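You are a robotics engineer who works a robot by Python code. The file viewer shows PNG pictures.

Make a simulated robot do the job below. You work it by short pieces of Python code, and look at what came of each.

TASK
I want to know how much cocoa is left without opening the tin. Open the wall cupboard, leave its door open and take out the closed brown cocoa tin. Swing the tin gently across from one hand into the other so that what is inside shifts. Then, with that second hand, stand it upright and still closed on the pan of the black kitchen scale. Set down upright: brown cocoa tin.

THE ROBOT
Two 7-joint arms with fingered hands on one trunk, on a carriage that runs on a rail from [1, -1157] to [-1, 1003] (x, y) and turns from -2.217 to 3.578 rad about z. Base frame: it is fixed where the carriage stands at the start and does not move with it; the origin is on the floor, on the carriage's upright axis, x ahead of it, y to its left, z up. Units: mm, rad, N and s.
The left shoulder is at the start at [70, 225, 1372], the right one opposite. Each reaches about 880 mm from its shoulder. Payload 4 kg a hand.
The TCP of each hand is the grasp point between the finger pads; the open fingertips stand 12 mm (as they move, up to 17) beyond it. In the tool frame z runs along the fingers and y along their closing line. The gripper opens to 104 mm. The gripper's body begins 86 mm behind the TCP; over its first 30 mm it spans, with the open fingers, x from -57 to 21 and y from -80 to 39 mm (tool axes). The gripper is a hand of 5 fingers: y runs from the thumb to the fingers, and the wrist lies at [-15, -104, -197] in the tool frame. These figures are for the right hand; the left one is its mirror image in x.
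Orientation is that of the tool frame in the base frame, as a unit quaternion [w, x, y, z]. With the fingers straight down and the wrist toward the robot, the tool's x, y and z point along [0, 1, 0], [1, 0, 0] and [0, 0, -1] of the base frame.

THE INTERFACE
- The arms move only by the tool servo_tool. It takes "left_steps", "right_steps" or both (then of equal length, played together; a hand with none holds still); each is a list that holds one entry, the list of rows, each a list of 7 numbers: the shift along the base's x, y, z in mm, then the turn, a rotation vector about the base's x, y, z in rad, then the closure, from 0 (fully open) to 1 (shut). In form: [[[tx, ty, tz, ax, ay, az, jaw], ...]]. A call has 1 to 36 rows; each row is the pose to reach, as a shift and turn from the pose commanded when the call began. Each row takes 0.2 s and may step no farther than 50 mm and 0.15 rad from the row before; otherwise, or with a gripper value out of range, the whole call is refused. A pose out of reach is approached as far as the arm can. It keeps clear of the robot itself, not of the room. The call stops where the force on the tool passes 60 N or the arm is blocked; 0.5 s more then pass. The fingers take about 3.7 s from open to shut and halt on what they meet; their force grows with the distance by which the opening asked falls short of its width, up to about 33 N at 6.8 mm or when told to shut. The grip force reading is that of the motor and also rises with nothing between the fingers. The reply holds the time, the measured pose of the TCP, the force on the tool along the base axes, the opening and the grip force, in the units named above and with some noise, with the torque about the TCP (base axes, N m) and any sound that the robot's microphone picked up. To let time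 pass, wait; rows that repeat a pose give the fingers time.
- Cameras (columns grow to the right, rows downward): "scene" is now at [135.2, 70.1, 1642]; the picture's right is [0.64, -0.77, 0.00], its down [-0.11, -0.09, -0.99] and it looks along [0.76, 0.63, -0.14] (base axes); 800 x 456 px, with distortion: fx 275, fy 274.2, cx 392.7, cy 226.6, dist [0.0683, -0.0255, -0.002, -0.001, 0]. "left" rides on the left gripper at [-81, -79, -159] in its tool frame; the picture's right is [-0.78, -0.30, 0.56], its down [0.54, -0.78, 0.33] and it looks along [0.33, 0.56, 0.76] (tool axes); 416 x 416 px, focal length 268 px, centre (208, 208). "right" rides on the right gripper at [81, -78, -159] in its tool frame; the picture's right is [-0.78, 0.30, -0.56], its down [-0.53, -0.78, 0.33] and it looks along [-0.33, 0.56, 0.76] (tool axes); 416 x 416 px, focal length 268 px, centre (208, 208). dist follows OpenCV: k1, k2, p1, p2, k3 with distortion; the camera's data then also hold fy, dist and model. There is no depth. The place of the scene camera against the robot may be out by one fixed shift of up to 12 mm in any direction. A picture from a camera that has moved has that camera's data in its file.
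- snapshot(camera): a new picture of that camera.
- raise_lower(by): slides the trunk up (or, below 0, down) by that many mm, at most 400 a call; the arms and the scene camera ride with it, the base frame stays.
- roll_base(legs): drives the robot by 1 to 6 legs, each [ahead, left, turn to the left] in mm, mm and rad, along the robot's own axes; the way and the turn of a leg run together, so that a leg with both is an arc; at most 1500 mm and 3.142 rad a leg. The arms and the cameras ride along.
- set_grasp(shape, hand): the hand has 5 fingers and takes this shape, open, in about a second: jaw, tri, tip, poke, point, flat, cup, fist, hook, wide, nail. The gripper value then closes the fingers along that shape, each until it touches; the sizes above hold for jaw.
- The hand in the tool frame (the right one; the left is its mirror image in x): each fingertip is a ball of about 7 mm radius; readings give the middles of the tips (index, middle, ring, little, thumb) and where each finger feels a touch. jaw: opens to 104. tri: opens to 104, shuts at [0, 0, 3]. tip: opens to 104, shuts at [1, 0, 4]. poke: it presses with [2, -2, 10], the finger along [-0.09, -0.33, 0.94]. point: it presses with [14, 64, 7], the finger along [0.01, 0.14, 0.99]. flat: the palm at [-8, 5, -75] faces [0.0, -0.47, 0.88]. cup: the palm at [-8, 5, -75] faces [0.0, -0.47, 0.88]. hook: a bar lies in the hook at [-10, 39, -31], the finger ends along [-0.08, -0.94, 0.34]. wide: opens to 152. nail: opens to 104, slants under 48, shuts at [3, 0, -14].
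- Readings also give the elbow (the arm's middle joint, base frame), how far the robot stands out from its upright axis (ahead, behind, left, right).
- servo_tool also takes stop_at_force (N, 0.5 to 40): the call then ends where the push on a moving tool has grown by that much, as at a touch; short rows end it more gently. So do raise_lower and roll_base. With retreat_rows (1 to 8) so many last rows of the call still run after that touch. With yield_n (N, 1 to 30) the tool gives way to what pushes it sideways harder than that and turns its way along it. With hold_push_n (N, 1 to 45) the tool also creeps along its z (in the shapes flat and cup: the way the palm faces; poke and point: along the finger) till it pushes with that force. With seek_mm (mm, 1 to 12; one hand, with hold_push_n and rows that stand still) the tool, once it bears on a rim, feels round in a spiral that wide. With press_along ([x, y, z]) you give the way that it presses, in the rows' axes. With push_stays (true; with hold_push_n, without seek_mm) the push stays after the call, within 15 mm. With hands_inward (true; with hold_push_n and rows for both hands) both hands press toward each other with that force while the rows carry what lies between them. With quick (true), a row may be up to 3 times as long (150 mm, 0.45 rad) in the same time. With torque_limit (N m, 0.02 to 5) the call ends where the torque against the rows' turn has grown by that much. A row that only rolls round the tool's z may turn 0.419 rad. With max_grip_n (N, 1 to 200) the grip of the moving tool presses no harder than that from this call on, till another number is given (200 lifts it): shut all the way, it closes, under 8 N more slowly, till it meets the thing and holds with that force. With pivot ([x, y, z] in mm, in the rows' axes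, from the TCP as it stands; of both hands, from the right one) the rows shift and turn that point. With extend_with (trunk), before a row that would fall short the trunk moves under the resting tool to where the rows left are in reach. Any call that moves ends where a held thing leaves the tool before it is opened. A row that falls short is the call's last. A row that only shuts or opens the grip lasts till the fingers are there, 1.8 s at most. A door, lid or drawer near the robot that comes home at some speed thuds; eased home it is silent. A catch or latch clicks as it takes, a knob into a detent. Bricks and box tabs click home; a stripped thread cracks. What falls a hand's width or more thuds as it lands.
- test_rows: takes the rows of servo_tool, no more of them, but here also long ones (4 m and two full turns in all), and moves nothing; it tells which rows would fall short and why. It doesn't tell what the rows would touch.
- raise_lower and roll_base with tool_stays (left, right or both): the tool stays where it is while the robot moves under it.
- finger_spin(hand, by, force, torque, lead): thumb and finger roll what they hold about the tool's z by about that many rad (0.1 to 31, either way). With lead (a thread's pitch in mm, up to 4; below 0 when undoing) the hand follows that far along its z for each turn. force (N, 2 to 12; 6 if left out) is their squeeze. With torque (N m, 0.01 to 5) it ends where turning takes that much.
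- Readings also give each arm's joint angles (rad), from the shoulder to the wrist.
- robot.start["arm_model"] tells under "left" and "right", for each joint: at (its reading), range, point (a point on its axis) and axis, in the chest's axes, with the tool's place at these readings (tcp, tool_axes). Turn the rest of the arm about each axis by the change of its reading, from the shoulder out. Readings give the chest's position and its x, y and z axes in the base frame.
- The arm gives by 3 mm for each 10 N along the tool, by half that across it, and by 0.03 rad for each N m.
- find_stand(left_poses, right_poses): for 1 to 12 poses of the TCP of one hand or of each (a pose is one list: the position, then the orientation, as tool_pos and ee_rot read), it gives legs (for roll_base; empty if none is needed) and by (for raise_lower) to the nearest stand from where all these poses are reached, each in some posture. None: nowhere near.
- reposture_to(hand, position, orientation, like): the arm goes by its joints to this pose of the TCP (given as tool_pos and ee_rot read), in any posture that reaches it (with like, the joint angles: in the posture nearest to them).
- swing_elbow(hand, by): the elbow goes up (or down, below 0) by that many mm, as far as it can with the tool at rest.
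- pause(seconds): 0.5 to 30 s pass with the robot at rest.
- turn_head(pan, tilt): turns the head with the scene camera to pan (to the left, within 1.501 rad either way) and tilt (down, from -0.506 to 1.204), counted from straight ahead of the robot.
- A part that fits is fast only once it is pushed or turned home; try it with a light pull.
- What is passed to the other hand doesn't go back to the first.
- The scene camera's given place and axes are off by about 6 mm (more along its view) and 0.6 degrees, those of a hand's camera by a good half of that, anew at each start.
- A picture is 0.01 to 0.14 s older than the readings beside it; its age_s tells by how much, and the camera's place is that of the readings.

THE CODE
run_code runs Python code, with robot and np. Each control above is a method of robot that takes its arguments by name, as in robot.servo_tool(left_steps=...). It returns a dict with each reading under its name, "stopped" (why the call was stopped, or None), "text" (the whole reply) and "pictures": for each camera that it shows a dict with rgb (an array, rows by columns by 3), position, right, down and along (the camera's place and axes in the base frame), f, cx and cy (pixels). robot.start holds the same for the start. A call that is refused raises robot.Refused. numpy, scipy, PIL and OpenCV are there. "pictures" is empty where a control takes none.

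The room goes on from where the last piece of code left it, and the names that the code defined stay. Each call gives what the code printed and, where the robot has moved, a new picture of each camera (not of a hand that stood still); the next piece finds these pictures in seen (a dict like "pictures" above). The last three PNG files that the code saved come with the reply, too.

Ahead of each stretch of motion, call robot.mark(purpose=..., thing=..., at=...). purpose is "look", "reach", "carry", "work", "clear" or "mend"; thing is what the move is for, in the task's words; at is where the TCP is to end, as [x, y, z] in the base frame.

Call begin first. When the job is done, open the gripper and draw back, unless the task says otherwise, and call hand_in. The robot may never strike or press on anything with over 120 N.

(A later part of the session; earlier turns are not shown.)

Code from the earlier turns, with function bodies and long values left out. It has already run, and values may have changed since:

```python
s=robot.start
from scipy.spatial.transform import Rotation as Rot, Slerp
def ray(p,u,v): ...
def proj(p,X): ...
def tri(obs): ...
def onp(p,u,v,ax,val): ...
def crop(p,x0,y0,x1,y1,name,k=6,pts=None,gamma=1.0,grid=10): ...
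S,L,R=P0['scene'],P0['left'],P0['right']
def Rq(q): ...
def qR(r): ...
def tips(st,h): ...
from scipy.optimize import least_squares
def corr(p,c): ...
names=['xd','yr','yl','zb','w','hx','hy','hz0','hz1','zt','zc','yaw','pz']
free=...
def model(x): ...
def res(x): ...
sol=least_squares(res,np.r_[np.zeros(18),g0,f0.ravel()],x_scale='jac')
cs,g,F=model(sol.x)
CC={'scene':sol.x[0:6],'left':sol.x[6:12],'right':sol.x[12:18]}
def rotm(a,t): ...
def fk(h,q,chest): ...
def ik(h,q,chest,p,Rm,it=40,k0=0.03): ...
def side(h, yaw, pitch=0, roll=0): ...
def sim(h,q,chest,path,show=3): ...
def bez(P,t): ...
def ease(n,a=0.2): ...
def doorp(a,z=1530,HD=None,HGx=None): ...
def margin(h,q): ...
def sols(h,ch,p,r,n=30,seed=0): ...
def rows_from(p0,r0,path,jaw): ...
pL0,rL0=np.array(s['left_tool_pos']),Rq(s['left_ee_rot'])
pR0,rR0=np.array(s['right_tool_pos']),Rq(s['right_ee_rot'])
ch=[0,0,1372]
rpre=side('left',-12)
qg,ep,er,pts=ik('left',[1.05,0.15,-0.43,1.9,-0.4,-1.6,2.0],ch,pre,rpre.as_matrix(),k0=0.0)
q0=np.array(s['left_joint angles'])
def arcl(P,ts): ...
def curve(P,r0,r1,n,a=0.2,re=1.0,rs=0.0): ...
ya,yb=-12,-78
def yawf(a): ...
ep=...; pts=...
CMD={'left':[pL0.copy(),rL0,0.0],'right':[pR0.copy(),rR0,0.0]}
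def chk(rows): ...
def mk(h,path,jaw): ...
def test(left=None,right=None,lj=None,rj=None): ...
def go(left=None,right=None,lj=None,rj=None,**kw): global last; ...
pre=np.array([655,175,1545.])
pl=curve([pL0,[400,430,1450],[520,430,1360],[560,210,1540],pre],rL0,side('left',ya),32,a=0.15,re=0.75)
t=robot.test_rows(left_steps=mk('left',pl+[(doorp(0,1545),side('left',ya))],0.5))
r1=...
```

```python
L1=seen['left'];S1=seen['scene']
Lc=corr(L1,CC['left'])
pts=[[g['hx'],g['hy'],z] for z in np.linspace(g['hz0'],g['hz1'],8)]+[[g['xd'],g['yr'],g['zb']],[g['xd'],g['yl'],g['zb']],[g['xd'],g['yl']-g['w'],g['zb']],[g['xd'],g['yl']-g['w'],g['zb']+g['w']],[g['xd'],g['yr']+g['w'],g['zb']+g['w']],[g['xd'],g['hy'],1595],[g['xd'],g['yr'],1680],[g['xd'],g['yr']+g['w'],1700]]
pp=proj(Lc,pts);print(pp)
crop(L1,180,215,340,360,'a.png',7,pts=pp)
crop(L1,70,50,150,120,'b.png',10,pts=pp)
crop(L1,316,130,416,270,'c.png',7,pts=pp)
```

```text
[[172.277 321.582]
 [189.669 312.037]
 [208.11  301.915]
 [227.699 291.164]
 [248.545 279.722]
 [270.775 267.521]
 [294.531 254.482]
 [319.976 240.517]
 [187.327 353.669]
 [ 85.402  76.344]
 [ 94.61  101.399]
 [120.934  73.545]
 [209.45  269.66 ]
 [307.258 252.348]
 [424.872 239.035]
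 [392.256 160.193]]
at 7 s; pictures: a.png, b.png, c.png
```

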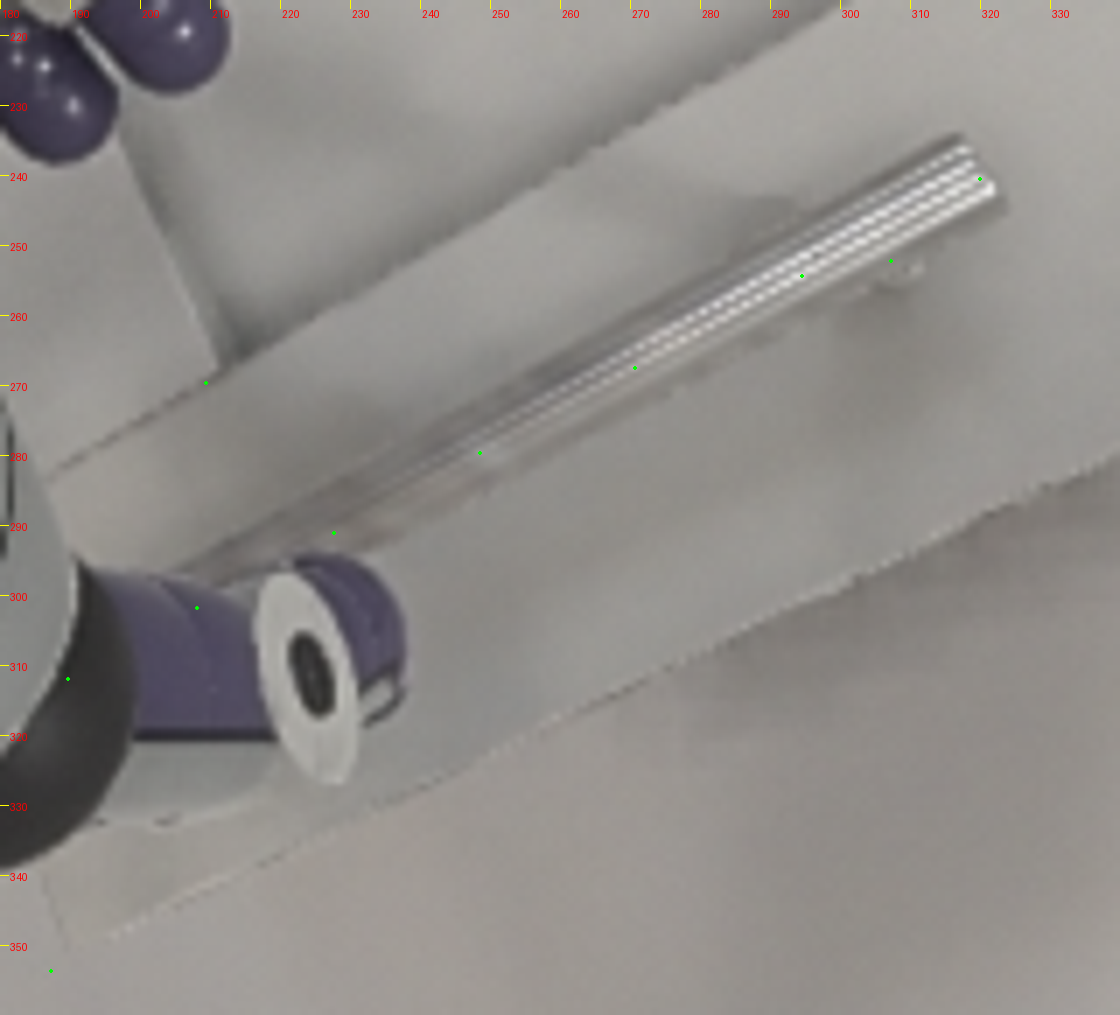

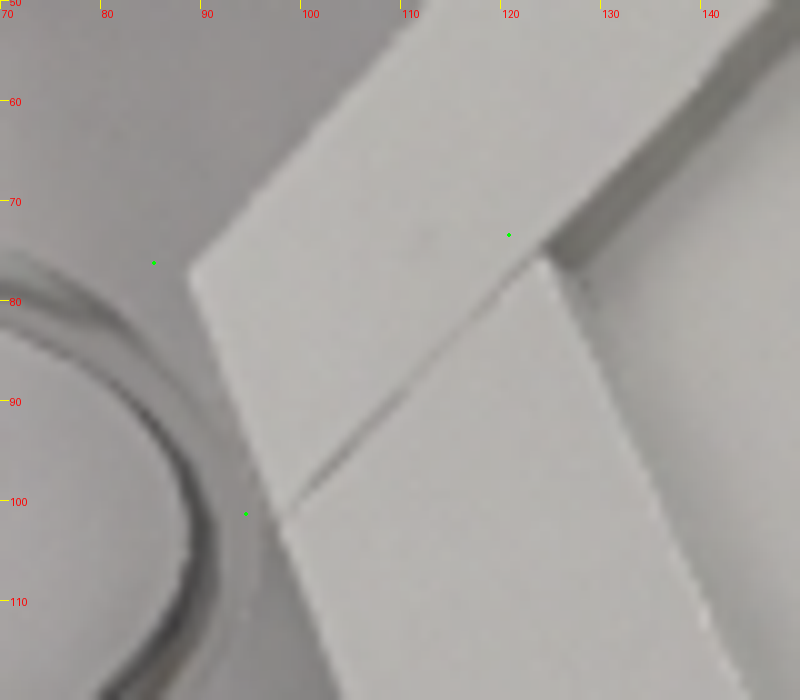

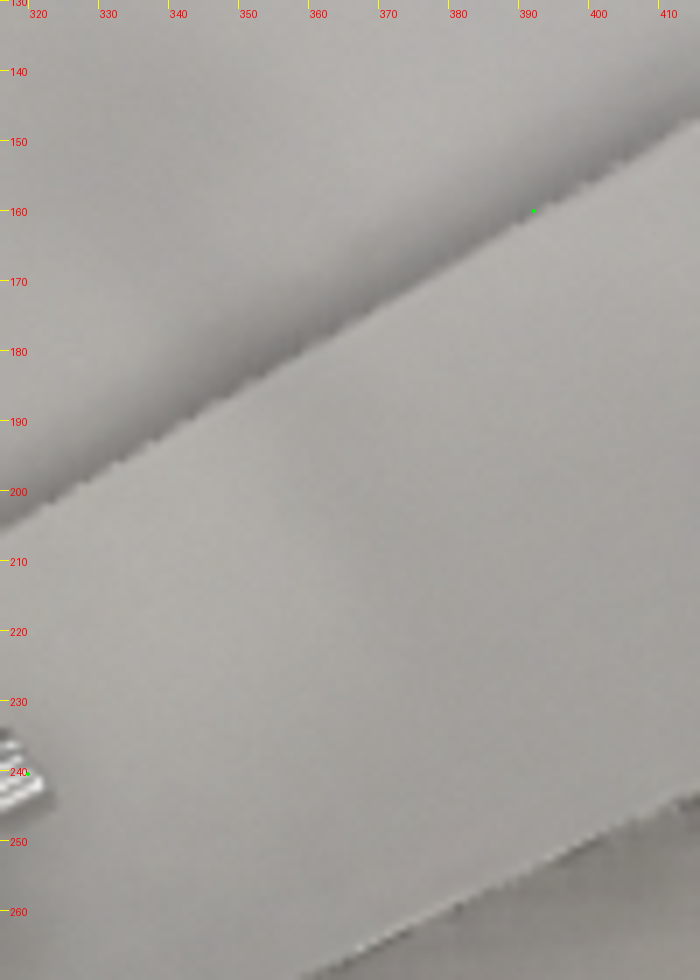

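```python
tl1=tips(r1,'left')
def res2(x):
    r=list(res(x));cs,g,F=model(x);c=corr(L1,x[6:12])
    def ob(X,u,v,sg=0.5): r.extend((proj(c,np.array(X))[0]-[u,v])/sg)
    def D(y,z): return [g['xd']-g['yaw']*(y-150),y,z]
    def ln(A,B,u,v,sg=0.5):
        a,b=proj(c,np.array([A,B]));n=np.array([a[1]-b[1],b[0]-a[0]]);r.append(n@([u,v]-a)/np.linalg.norm(n)/sg)
    ob(D(g['yl'],g['zb']),88.5,77);ob(D(g['yl']-g['w'],g['zb']),97.8,102);ob(D(g['yl']-g['w'],g['zb']+g['w']),124,74.6)
    ob(D(g['yr']+g['w'],g['zb']+g['w']),211,268.3);ob(D(g['yr'],g['zb']),189.7,352,1)
    ob([g['hx'],g['hy'],g['hz1']],320.5,239.3)
    ob(D(g['hy'],g['hz1']+g['hz0']-g['pz']),308.3,253,1)
    ln(D(g['yr'],1500),D(g['yr'],1700),400,250.2);ln(D(g['yr'],1500),D(g['yr'],1700),300,298.3)
    ln(D(g['yr']+g['w'],1500),D(g['yr']+g['w'],1700),392,160.5)
    ln([g['hx'],g['hy'],1450],[g['hx'],g['hy'],1600],248,279,0.8)
    ob(tl1[0],204,219.5,2);ob(tl1[1],188,229.5,2)
    return np.array(r)
sol2=least_squares(res2,sol.x,x_scale='jac')
cs,g,F=model(sol2.x);sd=np.sqrt(np.diag(np.linalg.inv(sol2.jac.T@sol2.jac)))
print(sol2.cost,len(sol2.fun),len(sol2.x));print(sol2.x[:18].reshape(3,6))
for n,e in zip(names,sd[18:]):print(n,round(g[n],3),round(e,2))
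print(dict(zip(free,F)))
CC={'scene':sol2.x[0:6],'left':sol2.x[6:12],'right':sol2.x[12:18]}
```

```text
17.96503542557504 161 58
[[-5.878 -2.837 11.83   0.001 -0.005  0.002]
 [ 3.318 -0.419  1.234  0.004 -0.003 -0.   ]
 [ 0.319 -1.2    0.148  0.002  0.004  0.001]]
xd 768.769 1.95
yr 125.472 0.67
yl 621.596 2.31
zb 1421.335 1.74
w 69.208 0.45
hx 731.88 2.19
hy 160.111 0.71
hz0 1444.971 1.81
hz1 1613.069 0.85
zt 2018.49 1.63
zc 924.579 8.55
yaw -0.001 0.0
pz 1463.724 1.73
{'hob': array([1047.52 ,  137.085,  924.556]), 'hobf': array([547.681, 135.855, 924.602]), 'c1': array([936.165, 296.322, 932.943]), 'c2': array([835.656, 405.988, 933.39 ]), 'c3': array([935.835, 406.024, 933.142]), 'c4': array([937.205, 516.688, 932.89 ]), 'c5': array([835.459, 515.626, 933.199]), 'sym': array([713.185, 476.911, 934.236]), 'drain': array([814.572, 914.006, 755.694])}
at 7 s; pictures: none, as the robot has not moved
```

```python
HD=np.array([735.5,159.3]);HG=np.array([780,619.])
pl=curve([CMD['left'][0],doorp(0,1545)],CMD['left'][1],side('left',ya),7,a=0.4)
pl+= [pl[-1]]*2
robot.mark(purpose='reach',thing='handle of the wall cupboard door',at=[735.5,159.3,1545])
r2=go(left=pl,lj=list(np.linspace(0.5,0.62,7))+[1,1])
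```

```text
t: 10.8
left_tool_pos: [736.6, 159.5, 1546.1]
left_ee_rot: [0.7, 0.081, 0.707, -0.067]
left_force: [1.5, -2.8, 1.0]
left_mean force: [1.11, -1.73, 1.12]
left_wrist_torque: [0.57, 0.2, 0.04]
left_gripper_width: 0.4
left_finger_force: 33.4
left_shape: jaw
left_fingertips: [[-5.2, 3.4, 2.0], [10.3, 2.2, 2.6], [27.5, 5.8, -0.1], [43.0, 7.5, -11.0], [-0.4, -6.8, 2.4]]
left_touch: [[-5.6, 3.9, -5.3], [9.7, 1.9, -2.8], [26.3, 2.5, -2.9], [43.4, 3.7, -9.6], [0.4, -5.0, -6.3]]
left_joint angles: [1.307, 0.208, -0.646, 1.569, -0.337, -1.518, 2.288]
left_elbow: [398.9, 283.4, 1301.5]
right_tool_pos: [451.5, 25.6, 1620.1]
right_ee_rot: [-0.001, 0.707, 0.707, -0.001]
right_force: [-0.9, -0.2, -0.3]
right_mean force: [-0.16, 0.0, 0.13]
right_wrist_torque: [-0.02, -0.04, 0.0]
right_gripper_width: 103.5
right_finger_force: 0.0
right_shape: jaw
right_fingertips: [[5.6, 57.4, 2.7], [-10.7, 58.7, 3.5], [-28.0, 59.5, 0.1], [-42.7, 56.3, -19.0], [-0.2, -58.7, 1.3]]
right_joint angles: [2.356, 0.084, -1.162, 1.148, 1.529, -2.011, 1.086]
right_elbow: [307.0, -233.4, 1618.7]
left joints allow a turn about the tool's z of: [6.283, -1.92]
trunk travel left (down, up): [-867.0, 73.0]
robot x, y, heading: [4.0, 2.1, -0.002]
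stands out: [750.0, 228.0, 1223.0, 1377.0]
chest position: [0.3, -0.4, 1372.3]
chest axes: [[1.0, -0.0001, -0.0003], [0.0001, 1.0, 0.0007], [0.0003, -0.0007, 1.0]]
head pan, tilt: [0.689, 0.136]
at 11 s; pictures: scene, left
```

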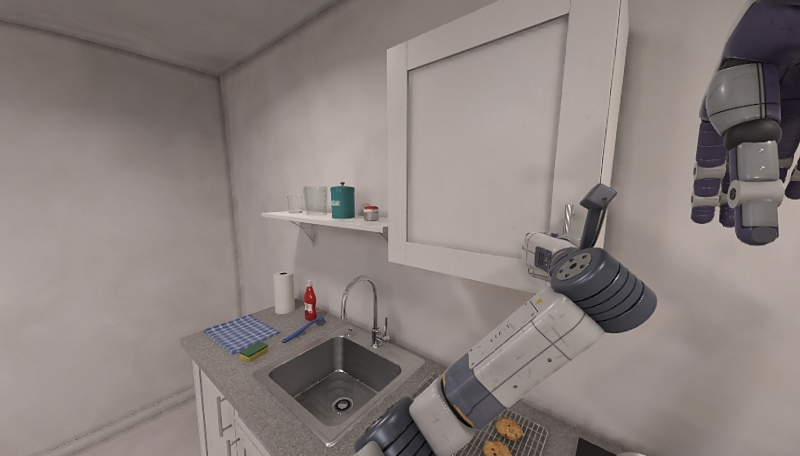

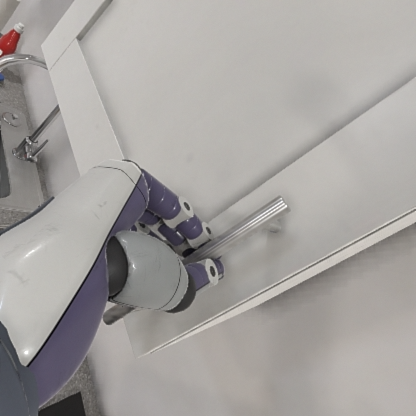

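```python
L2=seen['left'];c2=corr(L2,CC['left']);c1=corr(L1,CC['left'])
pts=[[g['hx'],g['hy'],z] for z in np.linspace(g['hz0'],g['hz1'],8)]+[[g['xd'],g['yr'],g['zb']],[g['xd'],g['yl'],g['zb']],[g['xd'],g['hy'],1595],[g['xd'],g['yr'],1640]]
crop(L2,90,170,330,370,'a.png',5,pts=proj(c2,pts))
print(proj(c2,pts))
angs=88*ease(36,0.15)
pl=[(doorp(a,1545),side('left',yawf(a))) for a in angs]
test(left=pl)
```

```text
[[110.435 318.308]
 [129.903 305.664]
 [150.876 292.043]
 [173.536 277.326]
 [198.095 261.376]
 [224.802 244.031]
 [253.951 225.099]
 [285.894 204.353]
 [136.42  358.359]
 [ 41.701  46.447]
 [277.087 226.215]
 [363.658 234.336]]
{'left_steps': (np.float64(22.1), np.float64(0.045))}
every row is in reach
left fingertips at the last pose, as now bent (base frame): [[324.0, 648.0, 1551.0], [322.0, 647.0, 1536.0], [325.0, 650.0, 1519.0], [324.0, 661.0, 1503.0], [313.0, 645.0, 1546.0]]
at 11 s; pictures: scene, a.png
```

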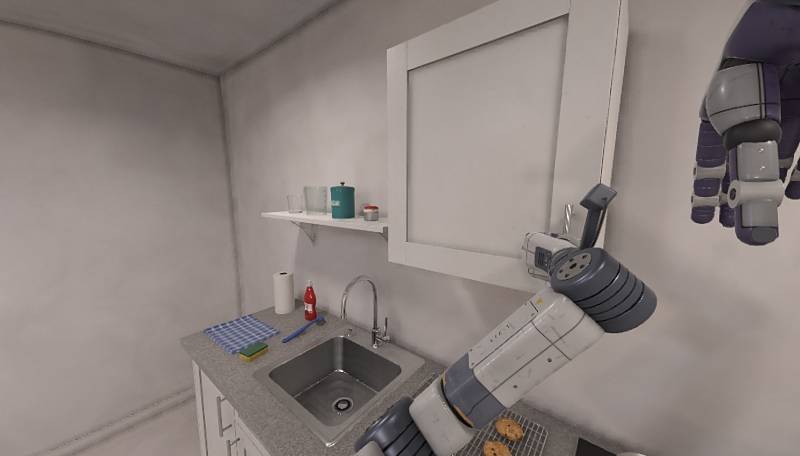

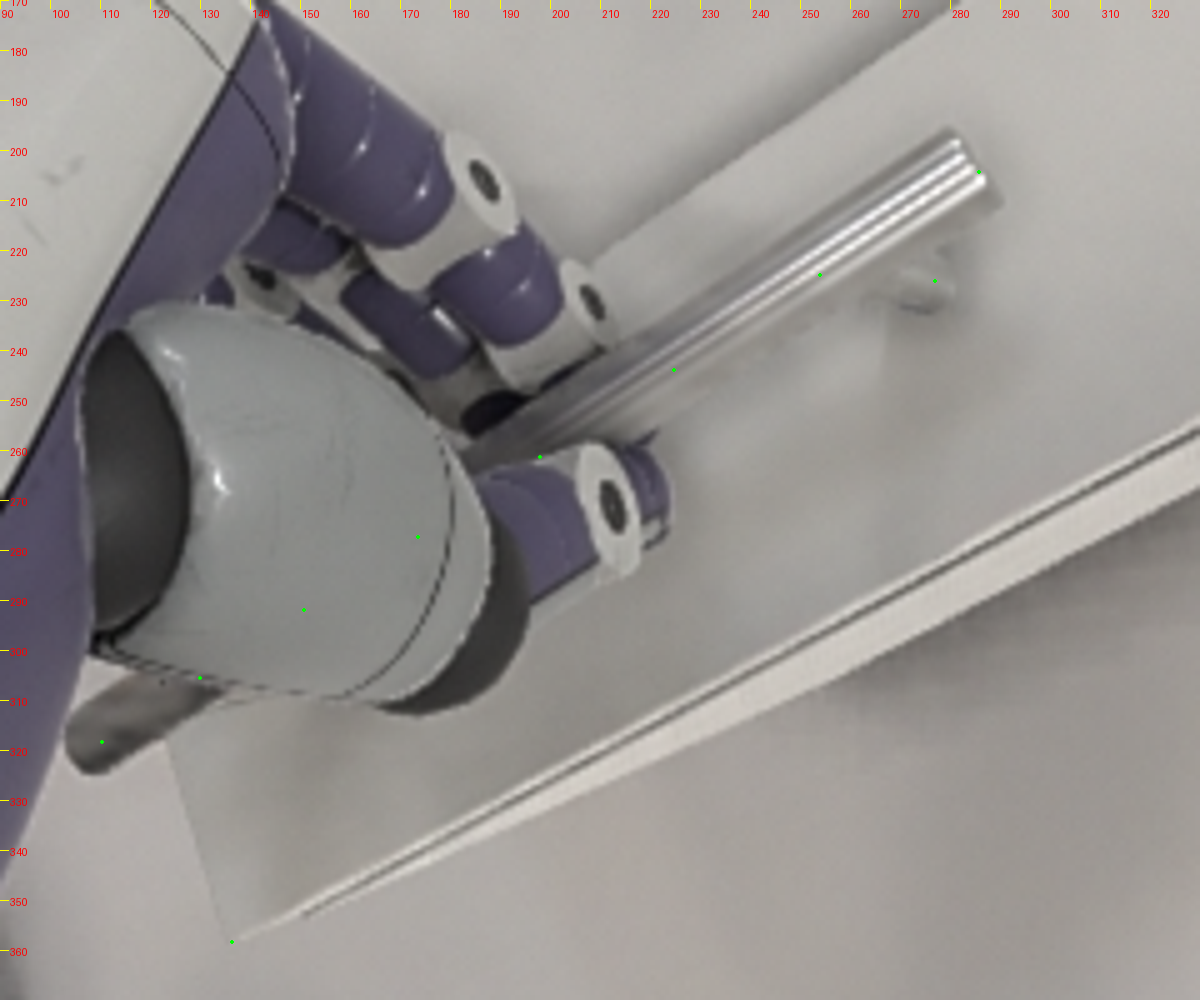

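```python
angs=44*ease(22,0.25)
pl=[(doorp(a,1545),side('left',yawf(a))) for a in angs]
robot.mark(purpose='work',thing='door of the wall cupboard',at=[float(v) for v in pl[-1][0]])
r3=go(left=pl,lj=1,yield_n=6)
print(pl[-1][0],yawf(44),(CMD['left'][1]*side('left',0).inv()).as_euler('ZYX',degrees=True))
```

```text
t: 15.6
left_tool_pos: [422.6, 311.8, 1546.2]
left_ee_rot: [0.646, 0.309, 0.646, -0.266]
left_force: [-2.3, -3.1, 0.2]
left_wrist_torque: [0.34, -0.22, 0.04]
left_gripper_width: 0.0
left_finger_force: 32.9
left_shape: jaw
left_fingertips: [[-4.9, 3.0, 2.4], [12.1, -0.6, 1.2], [27.2, 3.5, -1.0], [43.4, 7.0, -12.0], [0.1, -6.2, 1.6]]
left_touch: [[-4.4, 3.3, -4.0], [11.1, 0.6, -4.0], [26.4, 2.4, -4.8], [44.1, 3.5, -11.7], [-0.8, -4.7, -6.9]]
left_joint angles: [0.932, 0.611, 0.524, 2.419, 1.014, -1.829, 1.737]
left_elbow: [299.0, 427.9, 1225.2]
right_tool_pos: [449.1, 26.9, 1621.2]
right_ee_rot: [0.0, 0.707, 0.707, 0.0]
right_force: [-0.5, 0.8, -0.7]
right_wrist_torque: [-0.01, -0.02, 0.01]
right_gripper_width: 103.5
right_finger_force: 0.1
right_shape: jaw
right_fingertips: [[5.6, 57.4, 2.7], [-10.7, 58.7, 3.5], [-28.0, 59.5, 0.1], [-42.7, 56.3, -19.0], [-0.2, -58.7, 1.3]]
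right_joint angles: [2.356, 0.084, -1.162, 1.148, 1.529, -2.011, 1.086]
right_elbow: [307.0, -233.4, 1618.7]
left joints allow a turn about the tool's z of: [4.538, -1.222]
trunk travel left (down, up): [-867.0, 73.0]
robot x, y, heading: [4.0, 2.1, -0.002]
stands out: [525.0, 228.0, 1223.0, 1377.0]
chest position: [-1.8, -1.6, 1371.3]
chest axes: [[1.0, 0.0, 0.0009], [0.0, 1.0, 0.0009], [-0.0009, -0.0009, 1.0]]
head pan, tilt: [0.689, 0.136]
[ 428.655  319.232 1545.   ] -50.263703703703705 [-47.943   1.416   3.183]
at 16 s; pictures: scene, left
```

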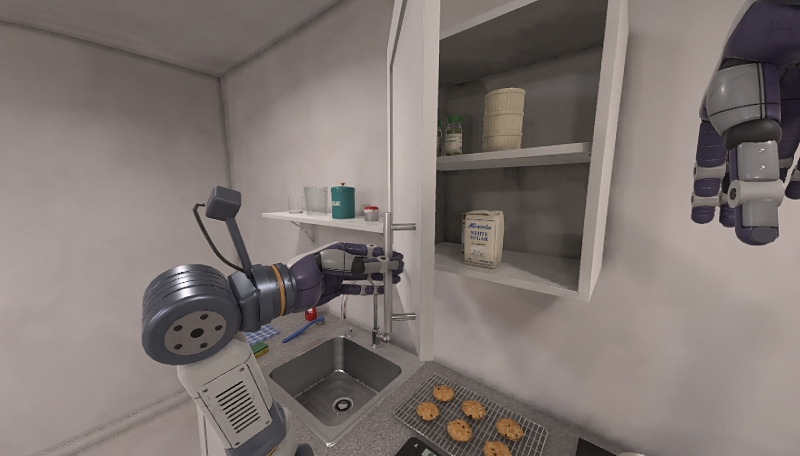

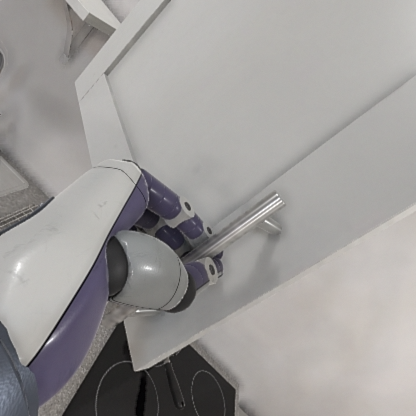

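```python
S3=seen['scene']
HG=np.array([767.5,621.]);HD=np.array([736.6,159.5])
a0=44.3;print(doorp(a0))
ts=ease(20,0.25);pl=[]
e0=CMD['left'][0]-doorp(a0,1546)
for t in ts:
    a=a0+(91-a0)*t
    pl.append((doorp(a,1546)+e0*(1-t),side('left',-48+(-76+48)*(1.3*t-0.3*t*t),1.4,3.0)))
t=test(left=pl)
if t['text'].startswith('every row'):
    robot.mark(purpose='work',thing='door of the wall cupboard',at=[float(v) for v in pl[-1][0]])
    r4=go(left=pl,lj=1,yield_n=6)
    print(pl[-1][0],(CMD['left'][1]*side('left',0).inv()).as_euler('ZYX',degrees=True))
```

```text
[ 423.066  312.289 1530.   ]
{'left_steps': (np.float64(23.0), np.float64(0.035))}
every row is in reach
left fingertips at the last pose, as now bent (base frame): [[312.0, 661.0, 1552.0], [310.0, 661.0, 1535.0], [313.0, 665.0, 1520.0], [314.0, 677.0, 1503.0], [303.0, 659.0, 1546.0]]
t: 20.0
left_tool_pos: [308.3, 662.2, 1546.7]
left_ee_rot: [0.567, 0.462, 0.549, -0.405]
left_force: [0.3, 0.8, -0.6]
left_wrist_torque: [0.17, -0.27, -0.06]
left_gripper_width: 0.0
left_finger_force: 33.3
left_shape: jaw
left_fingertips: [[-5.9, 4.2, 2.6], [10.6, 0.2, 1.2], [27.2, 3.5, -1.0], [43.7, 8.3, -11.0], [-0.3, -4.0, 1.1]]
left_touch: [[-8.4, 7.8, -11.4], [8.9, 1.4, -3.1], [26.1, 3.0, -7.1], [44.5, 4.3, -11.3], [-1.5, -2.3, -4.6]]
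left_joint angles: [1.028, 1.368, 0.606, 0.737, 1.857, -2.002, 0.641]
left_elbow: [124.8, 560.4, 1357.8]
right_tool_pos: [450.9, 26.8, 1620.3]
right_ee_rot: [0.0, 0.707, 0.707, -0.001]
right_force: [0.0, 0.3, -0.1]
right_wrist_torque: [-0.03, 0.0, 0.01]
right_gripper_width: 103.5
right_finger_force: 0.2
right_shape: jaw
right_fingertips: [[5.6, 57.4, 2.7], [-10.7, 58.7, 3.5], [-28.0, 59.5, 0.1], [-42.7, 56.3, -19.0], [-0.2, -58.7, 1.3]]
right_joint angles: [2.356, 0.084, -1.162, 1.148, 1.529, -2.011, 1.086]
right_elbow: [307.0, -233.4, 1618.7]
left joints allow a turn about the tool's z of: [1.047, -0.175]
trunk travel left (down, up): [-867.0, 73.0]
robot x, y, heading: [4.0, 2.1, -0.002]
stands out: [527.0, 228.0, 1223.0, 1377.0]
chest position: [-0.5, 0.1, 1371.6]
chest axes: [[1.0, 0.0, 0.0001], [0.0, 1.0, 0.0001], [-0.0001, -0.0001, 1.0]]
head pan, tilt: [0.689, 0.136]
[ 306.61  659.95 1546.  ] [-75.619   1.68    4.544]
at 20 s; pictures: scene, left
```

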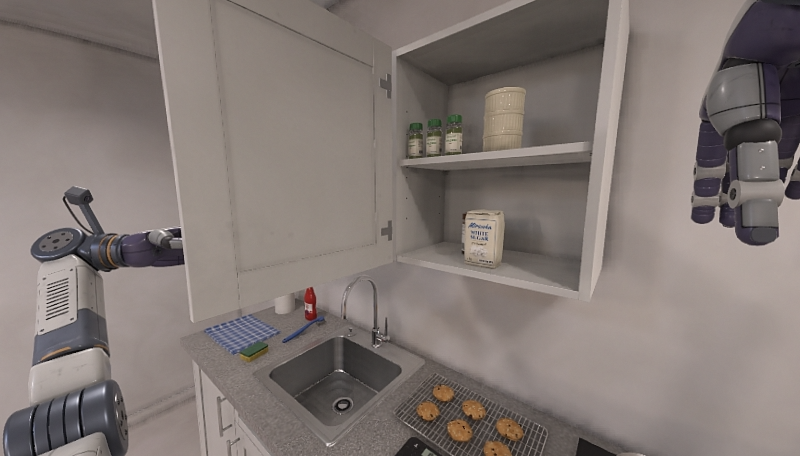

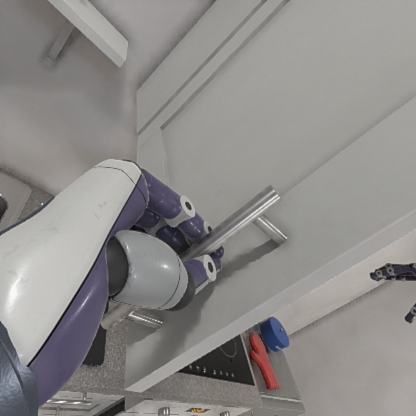

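```python
S4=seen['scene'];L4=seen['left']
def snap(c,n=4):
    ps=[robot.snapshot(camera=c)['pictures'][c] for i in range(n)]
    p=dict(ps[-1]);p['rgb']=np.mean([q['rgb'] for q in ps],0).round().astype(np.uint8);return p
S4=snap('scene')
crop(S4,390,70,600,310,'a.png',4,gamma=0.8,grid=20)
crop(S4,445,195,525,280,'b.png',11,gamma=0.8)
c4=corr(S4,CC['scene'])
print('floor front',onp(c4,397,256.5,0,789),onp(c4,578,291,0,789))
for uv in [(464.5,263),(496,268.5),(502,262)]:print(onp(c4,*uv,2,1439))
print('mid shelf',onp(c4,402,160,1,604),onp(c4,402,166,1,604),onp(c4,585,142,1,143),onp(c4,585,153,1,143))
```

```text
floor front [ 789.     604.62  1435.078] [ 789.    142.89 1438.25]
[ 837.38   404.413 1439.   ]
[ 839.412  319.824 1439.   ]
[ 913.53   329.603 1439.   ]
mid shelf [ 812.552  604.    1729.021] [ 812.618  604.    1711.45 ] [ 688.146  143.    1713.472] [ 701.978  143.    1697.905]
at 20 s; pictures: a.png, b.png
```

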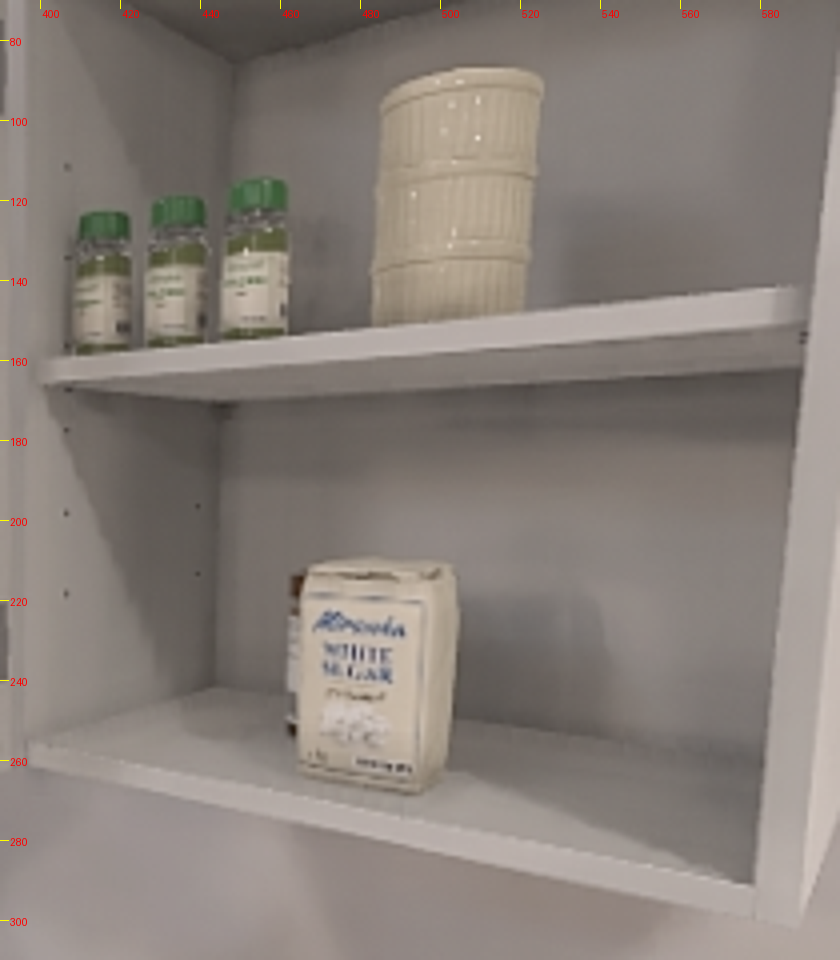

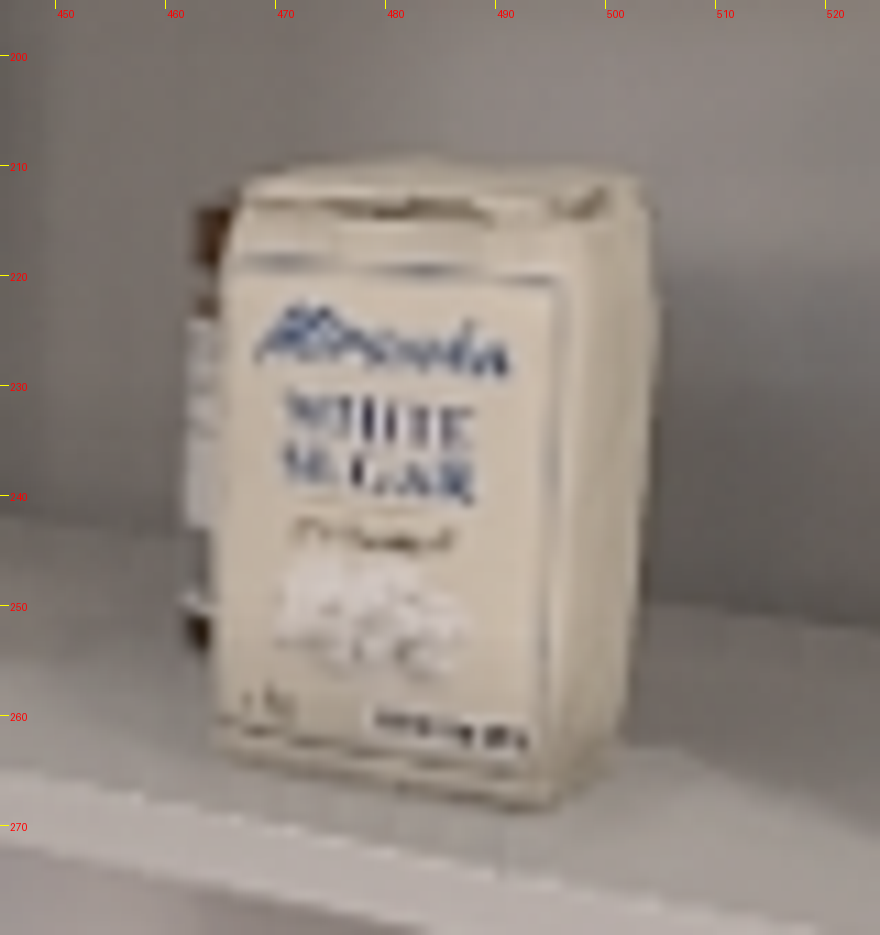

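```python
for uv in [(461.7,252.7),(464.3,254.7),(464.5,264),(495.3,268.7),(501,264),(444,241.5)]:print(uv,onp(c4,*uv,2,1437))
print('top',onp(c4,463,214,0,935),onp(c4,467,211.5,0,850),onp(c4,502,211,0,905))
print('mid shelf',onp(c4,402,160,0,810),onp(c4,402,166,0,810),onp(c4,585,141.5,0,810),onp(c4,585,151,0,810))
def simb(h,q,stands,path,show=3):
    for i,((y0,hd,z),(p,r)) in enumerate(zip(stands,path)):
        B=Rot.from_euler('z',hd);o=np.array([0,y0,z])
        q,ep,er,pts=ik(h,q,[0,0,0],B.inv().apply(np.array(p)-o),(B.inv()*r).as_matrix());pts=B.apply(pts)+o
        if i%show==0 or i==len(path)-1 or ep>2: print(i,np.round(p),np.round(q,2),round(ep,1),round(er,2),'sh',pts[1].round(),'el',np.round(pts[3]),'wr',np.round(pts[5]))
    return q
for h in ('left','right'):
    simb(h,r4[h+'_joint angles'],[(400*t,-0.55*t,1372) for t in np.linspace(0,1,11)],[(CMD[h][0],CMD[h][1])]*11,2)
print(robot.find_stand(left_poses=[[950,430,1510]+qR(side('left',-40))])['text'])
```

```text
(461.7, 252.7) [ 955.087  469.516 1437.   ]
(464.3, 254.7) [ 934.914  451.032 1437.   ]
(464.5, 264) [ 834.592  403.036 1437.   ]
(495.3, 268.7) [ 843.304  322.878 1437.   ]
(501, 264) [ 898.187  327.059 1437.   ]
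(444, 241.5) [1088.967  608.866 1437.   ]
top [ 935.    459.79 1565.  ] [ 850.     407.997 1580.823] [ 905.     333.839 1581.996]
mid shelf [ 810.     602.018 1728.694] [ 810.     601.967 1711.184] [ 810.     156.61  1730.095] [ 810.     155.028 1712.247]
0 [ 308.  662. 1547.] [ 0.98  1.38  0.62  0.74  1.9  -1.99  0.64] 0.0 0.0 sh [  70.  225. 1372.] el [ 123.  561. 1356.] wr [ 159.  828. 1529.]
2 [ 308.  662. 1547.] [ 0.43  1.24  1.34  1.25  1.89 -1.99  0.98] 0.0 0.0 sh [  94.  296. 1372.] el [ 173.  617. 1289.] wr [ 159.  828. 1529.]
4 [ 308.  662. 1547.] [ 0.22  1.15  1.64  1.59  1.95 -1.97  1.24] 0.0 0.0 sh [ 117.  364. 1372.] el [ 211.  670. 1255.] wr [ 159.  828. 1529.]
6 [ 308.  662. 1547.] [ 0.1   1.11  1.86  1.85  2.01 -1.95  1.46] 0.0 0.0 sh [ 139.  430. 1372.] el [ 248.  724. 1239.] wr [ 159.  828. 1529.]
8 [ 308.  662. 1547.] [ 0.05  1.12  2.02  2.08  2.06 -1.95  1.7 ] 0.0 0.0 sh [ 159.  494. 1372.] el [ 290.  779. 1241.] wr [ 159.  828. 1529.]
10 [ 308.  662. 1547.] [ 0.08  1.21  2.12  2.27  2.09 -1.98  1.97] 0.0 0.0 sh [ 177.  555. 1372.] el [ 345.  833. 1268.] wr [ 159.  828. 1529.]
0 [ 451.   27. 1620.] [ 2.4   0.1  -1.24  1.15  1.6  -1.96  1.09] 0.0 0.0 sh [  70. -225. 1372.] el [ 296. -240. 1626.] wr [ 347.   13. 1817.]
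2 [ 451.   27. 1620.] [ 2.4   0.21 -1.28  1.23  1.68 -1.89  0.98] 0.0 0.0 sh [  45. -151. 1372.] el [ 260. -229. 1624.] wr [ 347.   13. 1817.]
4 [ 451.   27. 1620.] [ 2.37  0.29 -1.27  1.25  1.69 -1.84  0.83] 0.0 0.0 sh [  19.  -75. 1372.] el [ 223. -202. 1614.] wr [ 347.   13. 1817.]
6 [ 451.   27. 1620.] [ 2.32  0.33 -1.24  1.19  1.68 -1.81  0.65] 0.0 0.0 sh [  -7.    4. 1372.] el [ 186. -160. 1600.] wr [ 347.   13. 1817.]
8 [ 451.   27. 1620.] [ 2.27  0.32 -1.21  1.06  1.65 -1.78  0.43] 0.0 0.0 sh [ -33.   87. 1372.] el [ 153. -100. 1588.] wr [ 347.   13. 1817.]
10 [ 451.   27. 1620.] [ 2.22  0.24 -1.17  0.81  1.6  -1.75  0.16] 0.0 0.0 sh [ -58.  172. 1372.] el [ 132.  -19. 1581.] wr [ 347.   13. 1817.]
legs: [[-0.2, 300.6, 0.0], [0.0, 0.0, -1.047]]
by: 0.0
at 20 s; pictures: scene
```

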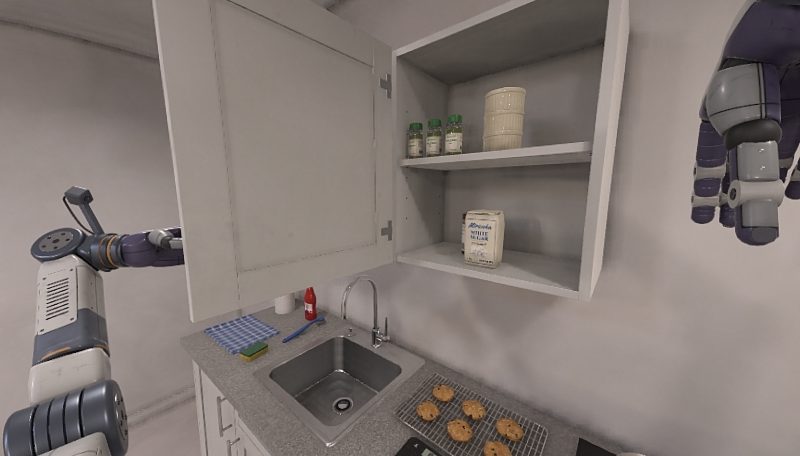

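```python
def ontool(p,u,v,st,h,xt):
    o,d=ray(p,u,v);Ri=Rq(st[h+'_ee_rot']).inv();o=Ri.apply(o-np.array(st[h+'_tool_pos']));d=Ri.apply(d)
    return o+d*(xt-o[0])/d[0]
cS=corr(S,CC['scene']);cL=corr(L,CC['left']);c3=corr(S3,CC['scene'])
for n,a,b in [('DIP',(353,142.3),(193,187.3)),('PIP',(348.5,122.5),(178,181.3)),('IP',(275,123),(231.5,331.5))]:
    X,e=tri([(cS,*a),(cL,*b)]);print(n,rL0.inv().apply(X-pL0),e)
for n,uv,xt in [('MCP',(337,88),-10),('thumb MCP',(281,92),-3),('thumb meta',(289,70),-5),('thumb base',(290,52),-5),('back',(310,42),-5),('back2',(281,9),0),('wristc',(243,10),10),('heel',(250,55),20)]:
    print(n,ontool(cS,*uv,s,'left',xt))
for n,uv,xt in [('cam top',(217,185),None)]:pass
def toolpts(st,h,P): return Rq(st[h+'_ee_rot']).apply(np.array(P,float))+np.array(st[h+'_tool_pos'])
crop(S3,130,170,440,380,'a.png',4,pts=proj(c3,toolpts(r3,'left',[[0,0,0],[15,-104,-197],[-81,-79,-159],[-101,-79,-159],[-121,-79,-159],[-25,-104,-197],[8,5,-75],[-6,28,-62]])),gamma=0.8,grid=20)
crop(S,200,0,380,170,'b.png',6,pts=proj(cS,toolpts(s,'left',[[0,0,0],[15,-104,-197],[8,5,-75],[-6,28,-62],[0,-50,-90],[0,-55,-50]])),gamma=0.8,grid=20)
```

```text
DIP [-12.511  52.575 -12.191] [0.3, 0.3]
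PIP [-14.605  43.845 -35.826] [0.3, 0.3]
IP [ -7.976 -53.606 -18.787] [0.4, 0.4]
MCP [-10.     31.056 -75.333]
thumb MCP [ -3.    -40.862 -53.561]
thumb meta [ -5.    -30.717 -78.074]
thumb base [ -5.    -27.994 -96.79 ]
back [  -5.      -1.605 -116.45 ]
back2 [   0.     -31.969 -137.909]
wristc [  10.     -67.144 -124.736]
heel [ 20.    -59.484 -89.553]
at 20 s; pictures: a.png, b.png
```

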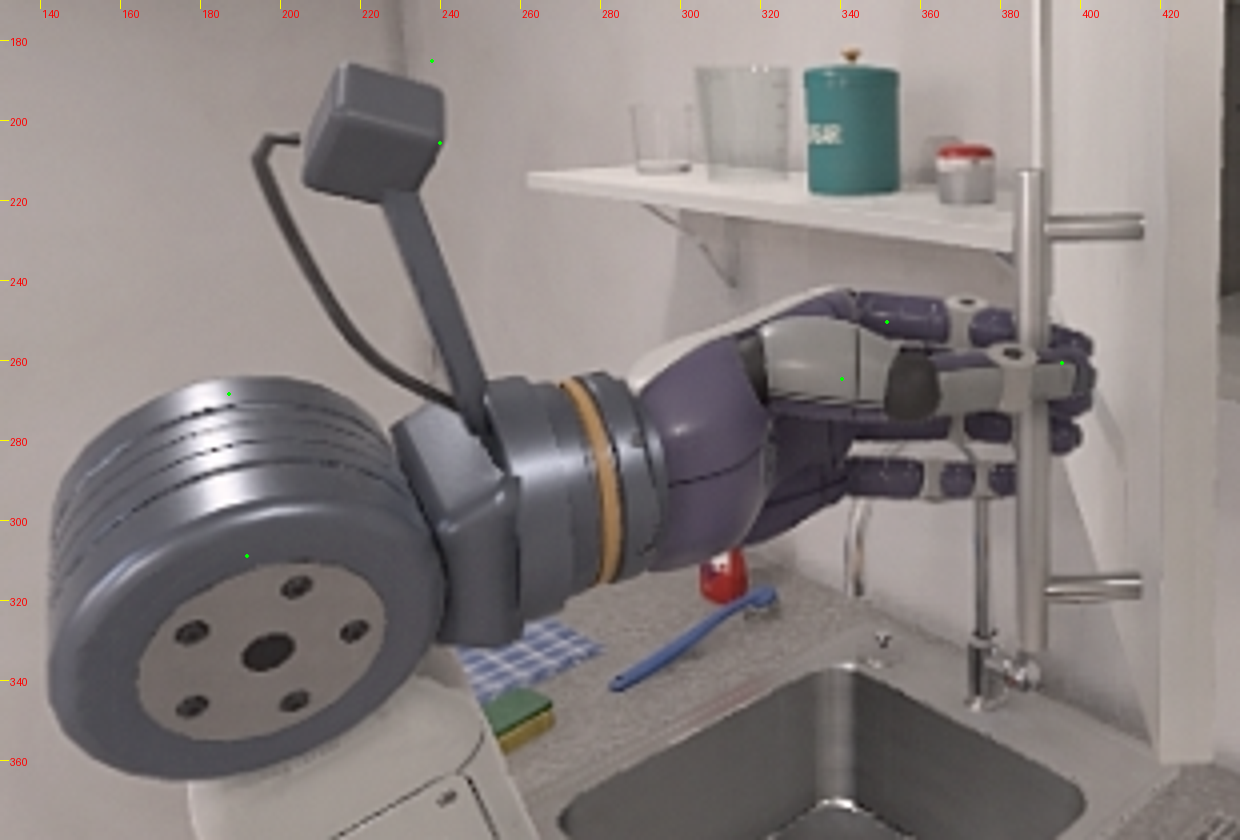

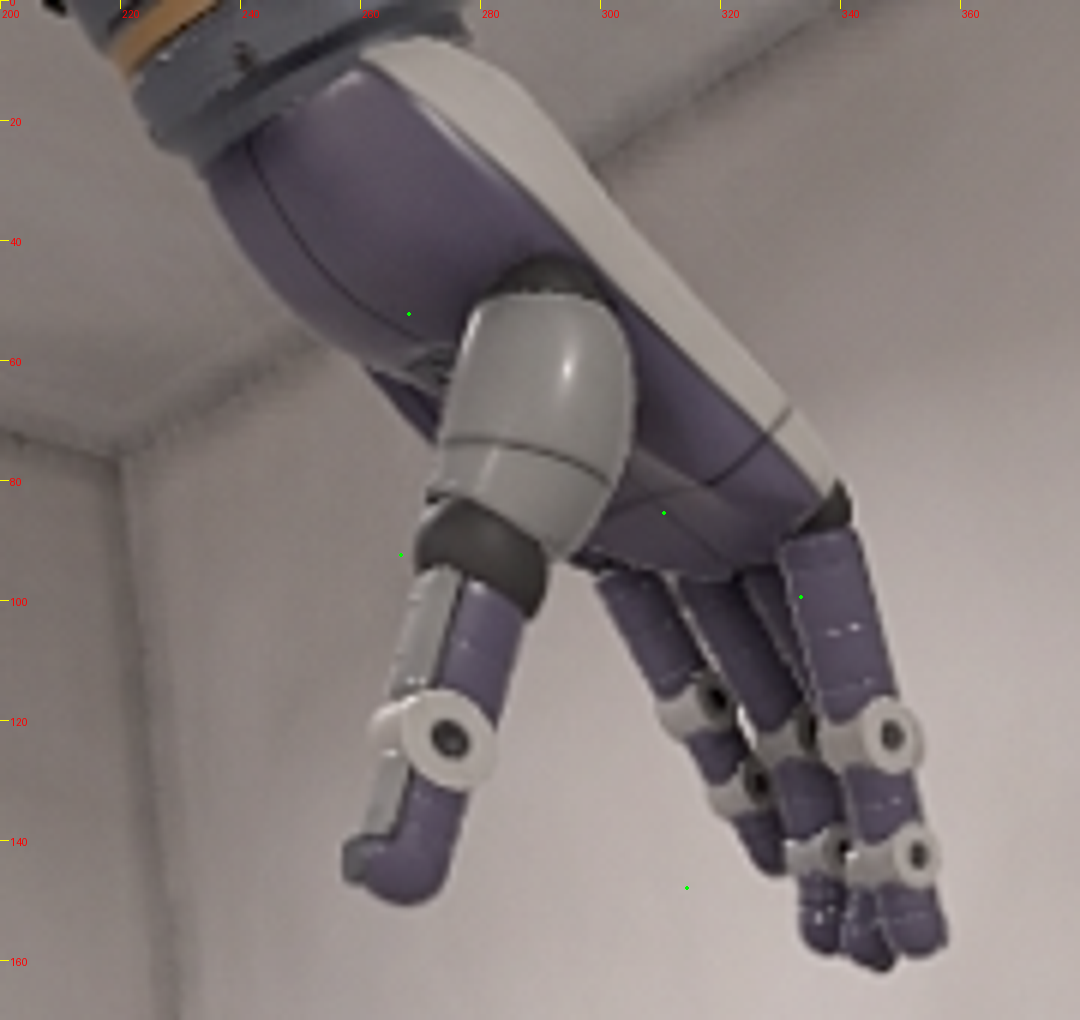

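```python
def seg(a,b,r0,r1=None,st=6):
    a,b=np.array(a,float),np.array(b,float);r1=r0 if r1 is None else r1;n=max(2,int(np.linalg.norm(b-a)/st)+1);t=np.linspace(0,1,n)[:,None]
    return np.hstack([a+(b-a)*t,r0+(r1-r0)*t])
def handS(h,w):
    k=(104-w)/104;ty=w/2+7;o={}
    o['thumb']=np.vstack([seg([5,-28,-97],[2,-41+12*k,-54],15,12),seg([2,-41+12*k,-54],[0,-54+34*k,-19],9,9),seg([0,-54+34*k,-19],[0,-ty,2.5],9,7.5)])
    f=[]
    for xm,xt,dz,dy in [(8,6,0,0),(-10,-11,0,0),(-28,-28,-3,1),(-46,-43,-16,2)]:
        f+=[seg([xm,30+dz*0.5,-75+dz*0.3],[xt,44-14*k,-36+dz*0.7],9,8),seg([xt,44-14*k,-36+dz*0.7],[xt,53-36*k,-12+dz],8,8),seg([xt,53-36*k,-12+dz],[xt,ty+dy,3.5+dz],8,7)]
    o['fingers']=np.vstack(f)
    o['palm']=np.vstack([seg([x,20,-85],[x2,-42,-115],14,22) for x,x2 in [(8,-2),(-8,-10),(-26,-22),(-44,-32)]])
    o['wrist']=np.vstack([seg([-15,-58,-136],[-15,-85,-172],33),[[-15,-104,-197,55]]])
    o['cam']=np.vstack([[[85,-86,-169,27]],seg([15,-75,-160],[70,-84,-167],7),seg([90,-100,-190],[25,-85,-175],4)])
    if h=='left':
        for v in o.values(): v[:,0]*=-1
    return o
def handW(h,p,r,w,pts=None):
    o={k:np.c_[r.apply(v[:,:3])+p,v[:,3]] for k,v in handS(h,w).items()}
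    if pts is not None:
        o['fore']=seg(pts[3],pts[5],58,45,20);o['upper']=seg(pts[1],pts[3],72,58,20)
    return o
def box(lo,hi,yaw=0): lo,hi=np.array(lo,float),np.array(hi,float);return ((lo+hi)/2,(hi-lo)/2,Rot.from_euler('z',yaw,degrees=True))
def bdist(Sp,b):
    c,hf,r=b;d=np.abs(r.inv().apply(Sp[:,:3]-c))-hf
    return (np.linalg.norm(np.maximum(d,0),axis=1)+np.minimum(d.max(1),0)-Sp[:,3]).min()
OB={'door':box([272,606,1421],[768,626,2019],-1),'handle':box([301,660,1445],[313,672,1613]),'floor':box([789,124,1419],[1090,623,1438]),
 'lwall':box([789,604,1420],[1090,623,2020]),'rwall':box([789,124,1420],[1090,143,2020]),'shelf':box([810,140,1711],[1090,605,1730]),
 'sugar':box([833,320,1438],[905,408,1583]),'counter':box([470,-500,0],[1090,1680,920])}
def clear(Hs,obs=None,top=5):
    out=[(round(float(bdist(v,b)),1),k,n) for k,v in Hs.items() for n,b in (obs or OB).items()];return sorted(out)[:top]
def simc(h,q,stand,path,ws,show=3,obs=None,top=3):
    y0,hd,z=stand;B=Rot.from_euler('z',hd);o=np.array([0,y0,z]);ws=np.broadcast_to(ws,len(path))
    for i,(p,r) in enumerate(path):
        q,ep,er,pts=ik(h,q,[0,0,0],B.inv().apply(np.array(p)-o),(B.inv()*r).as_matrix(),it=16,k0=0.02);pts=B.apply(pts)+o
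        if show and (i%show==0 or i==len(path)-1 or ep>2): print(i,np.round(p),np.round(q,2),round(ep,1),'el',np.round(pts[3]),clear(handW(h,np.array(p),r,ws[i],pts),obs,top))
    return q
p0,r0=CMD['left'][:2]
pl=curve([p0,[298,715,1480],[305,700,1270],[400,620,1240],[530,510,1250]],r0,side('left',-35),22,a=0.25,rs=0.1)
simc('left',r4['left_joint angles'],(0,0,1372),pl,52,2);t=test(left=pl)
```

```text
0 [ 308.  665. 1544.] [ 1.02  1.37  0.61  0.73  1.86 -2.    0.63] 0.0 el [ 126.  561. 1356.] [(16.3, 'thumb', 'door'), (17.6, 'thumb', 'handle'), (19.1, 'fingers', 'handle')]
2 [ 306.  678. 1517.] [ 0.9   1.38  0.69  0.66  1.87 -2.01  0.54] 2.5 el [ 119.  561. 1352.] [(19.1, 'thumb', 'handle'), (20.0, 'fingers', 'handle'), (29.5, 'thumb', 'door')]
3 [ 305.  684. 1495.] [ 0.75  1.36  0.83  0.65  1.85 -2.01  0.5 ] 3.9 el [ 118.  561. 1341.] [(19.4, 'thumb', 'handle'), (22.9, 'fingers', 'handle'), (35.5, 'thumb', 'door')]
4 [ 306.  688. 1468.] [ 0.59  1.3   1.05  0.73  1.78 -2.01  0.5 ] 2.5 el [ 120.  557. 1315.] [(18.2, 'thumb', 'handle'), (26.9, 'fingers', 'handle'), (38.4, 'thumb', 'door')]
6 [ 313.  689. 1413.] [ 0.42  1.14  1.27  0.9   1.67 -1.99  0.49] 0.0 el [ 126.  542. 1260.] [(30.8, 'thumb', 'handle'), (37.7, 'thumb', 'door'), (40.5, 'fingers', 'handle')]
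8 [ 328.  680. 1360.] [ 0.31  0.98  1.35  1.07  1.64 -1.91  0.49] 0.0 el [ 127.  517. 1207.] [(63.1, 'thumb', 'door'), (75.1, 'fingers', 'door'), (78.6, 'thumb', 'handle')]
10 [ 352.  661. 1314.] [ 0.24  0.81  1.35  1.25  1.62 -1.78  0.48] 0.0 el [ 126.  484. 1158.] [(101.7, 'thumb', 'door'), (103.0, 'fingers', 'door'), (119.3, 'thumb', 'handle')]
12 [ 385.  633. 1279.] [ 0.2   0.65  1.3   1.42  1.59 -1.63  0.49] 0.0 el [ 127.  445. 1118.] [(91.0, 'cam', 'door'), (101.4, 'cam', 'handle'), (129.3, 'fingers', 'door')]
14 [ 424.  600. 1259.] [ 0.19  0.5   1.22  1.59  1.51 -1.46  0.54] 0.0 el [ 130.  406. 1090.] [(63.2, 'cam', 'door'), (90.1, 'cam', 'handle'), (138.6, 'wrist', 'door')]
16 [ 466.  564. 1250.] [ 0.19  0.38  1.11  1.74  1.39 -1.3   0.61] 0.0 el [ 136.  369. 1071.] [(60.2, 'cam', 'door'), (94.8, 'cam', 'handle'), (133.7, 'wrist', 'door')]
18 [ 504.  532. 1249.] [ 0.2   0.3   0.99  1.85  1.23 -1.15  0.7 ] 0.0 el [ 144.  340. 1060.] [(70.3, 'cam', 'door'), (118.1, 'cam', 'handle'), (136.9, 'wrist', 'door')]
20 [ 527.  513. 1250.] [ 0.21  0.26  0.91  1.9   1.12 -1.06  0.77] 0.0 el [ 149.  326. 1056.] [(83.5, 'cam', 'door'), (138.0, 'cam', 'handle'), (143.3, 'wrist', 'door')]
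21 [ 530.  510. 1250.] [ 0.2   0.25  0.89  1.9   1.11 -1.04  0.78] 0.0 el [ 147.  326. 1056.] [(85.5, 'cam', 'door'), (141.0, 'cam', 'handle'), (144.4, 'wrist', 'door')]
{'left_steps': (np.float64(27.8), np.float64(0.044))}
every row is in reach
left fingertips at the last pose, as now bent (base frame): [[534.0, 512.0, 1256.0], [531.0, 509.0, 1239.0], [532.0, 514.0, 1223.0], [526.0, 522.0, 1206.0], [529.0, 506.0, 1250.0]]
at 20 s; pictures: scene
```

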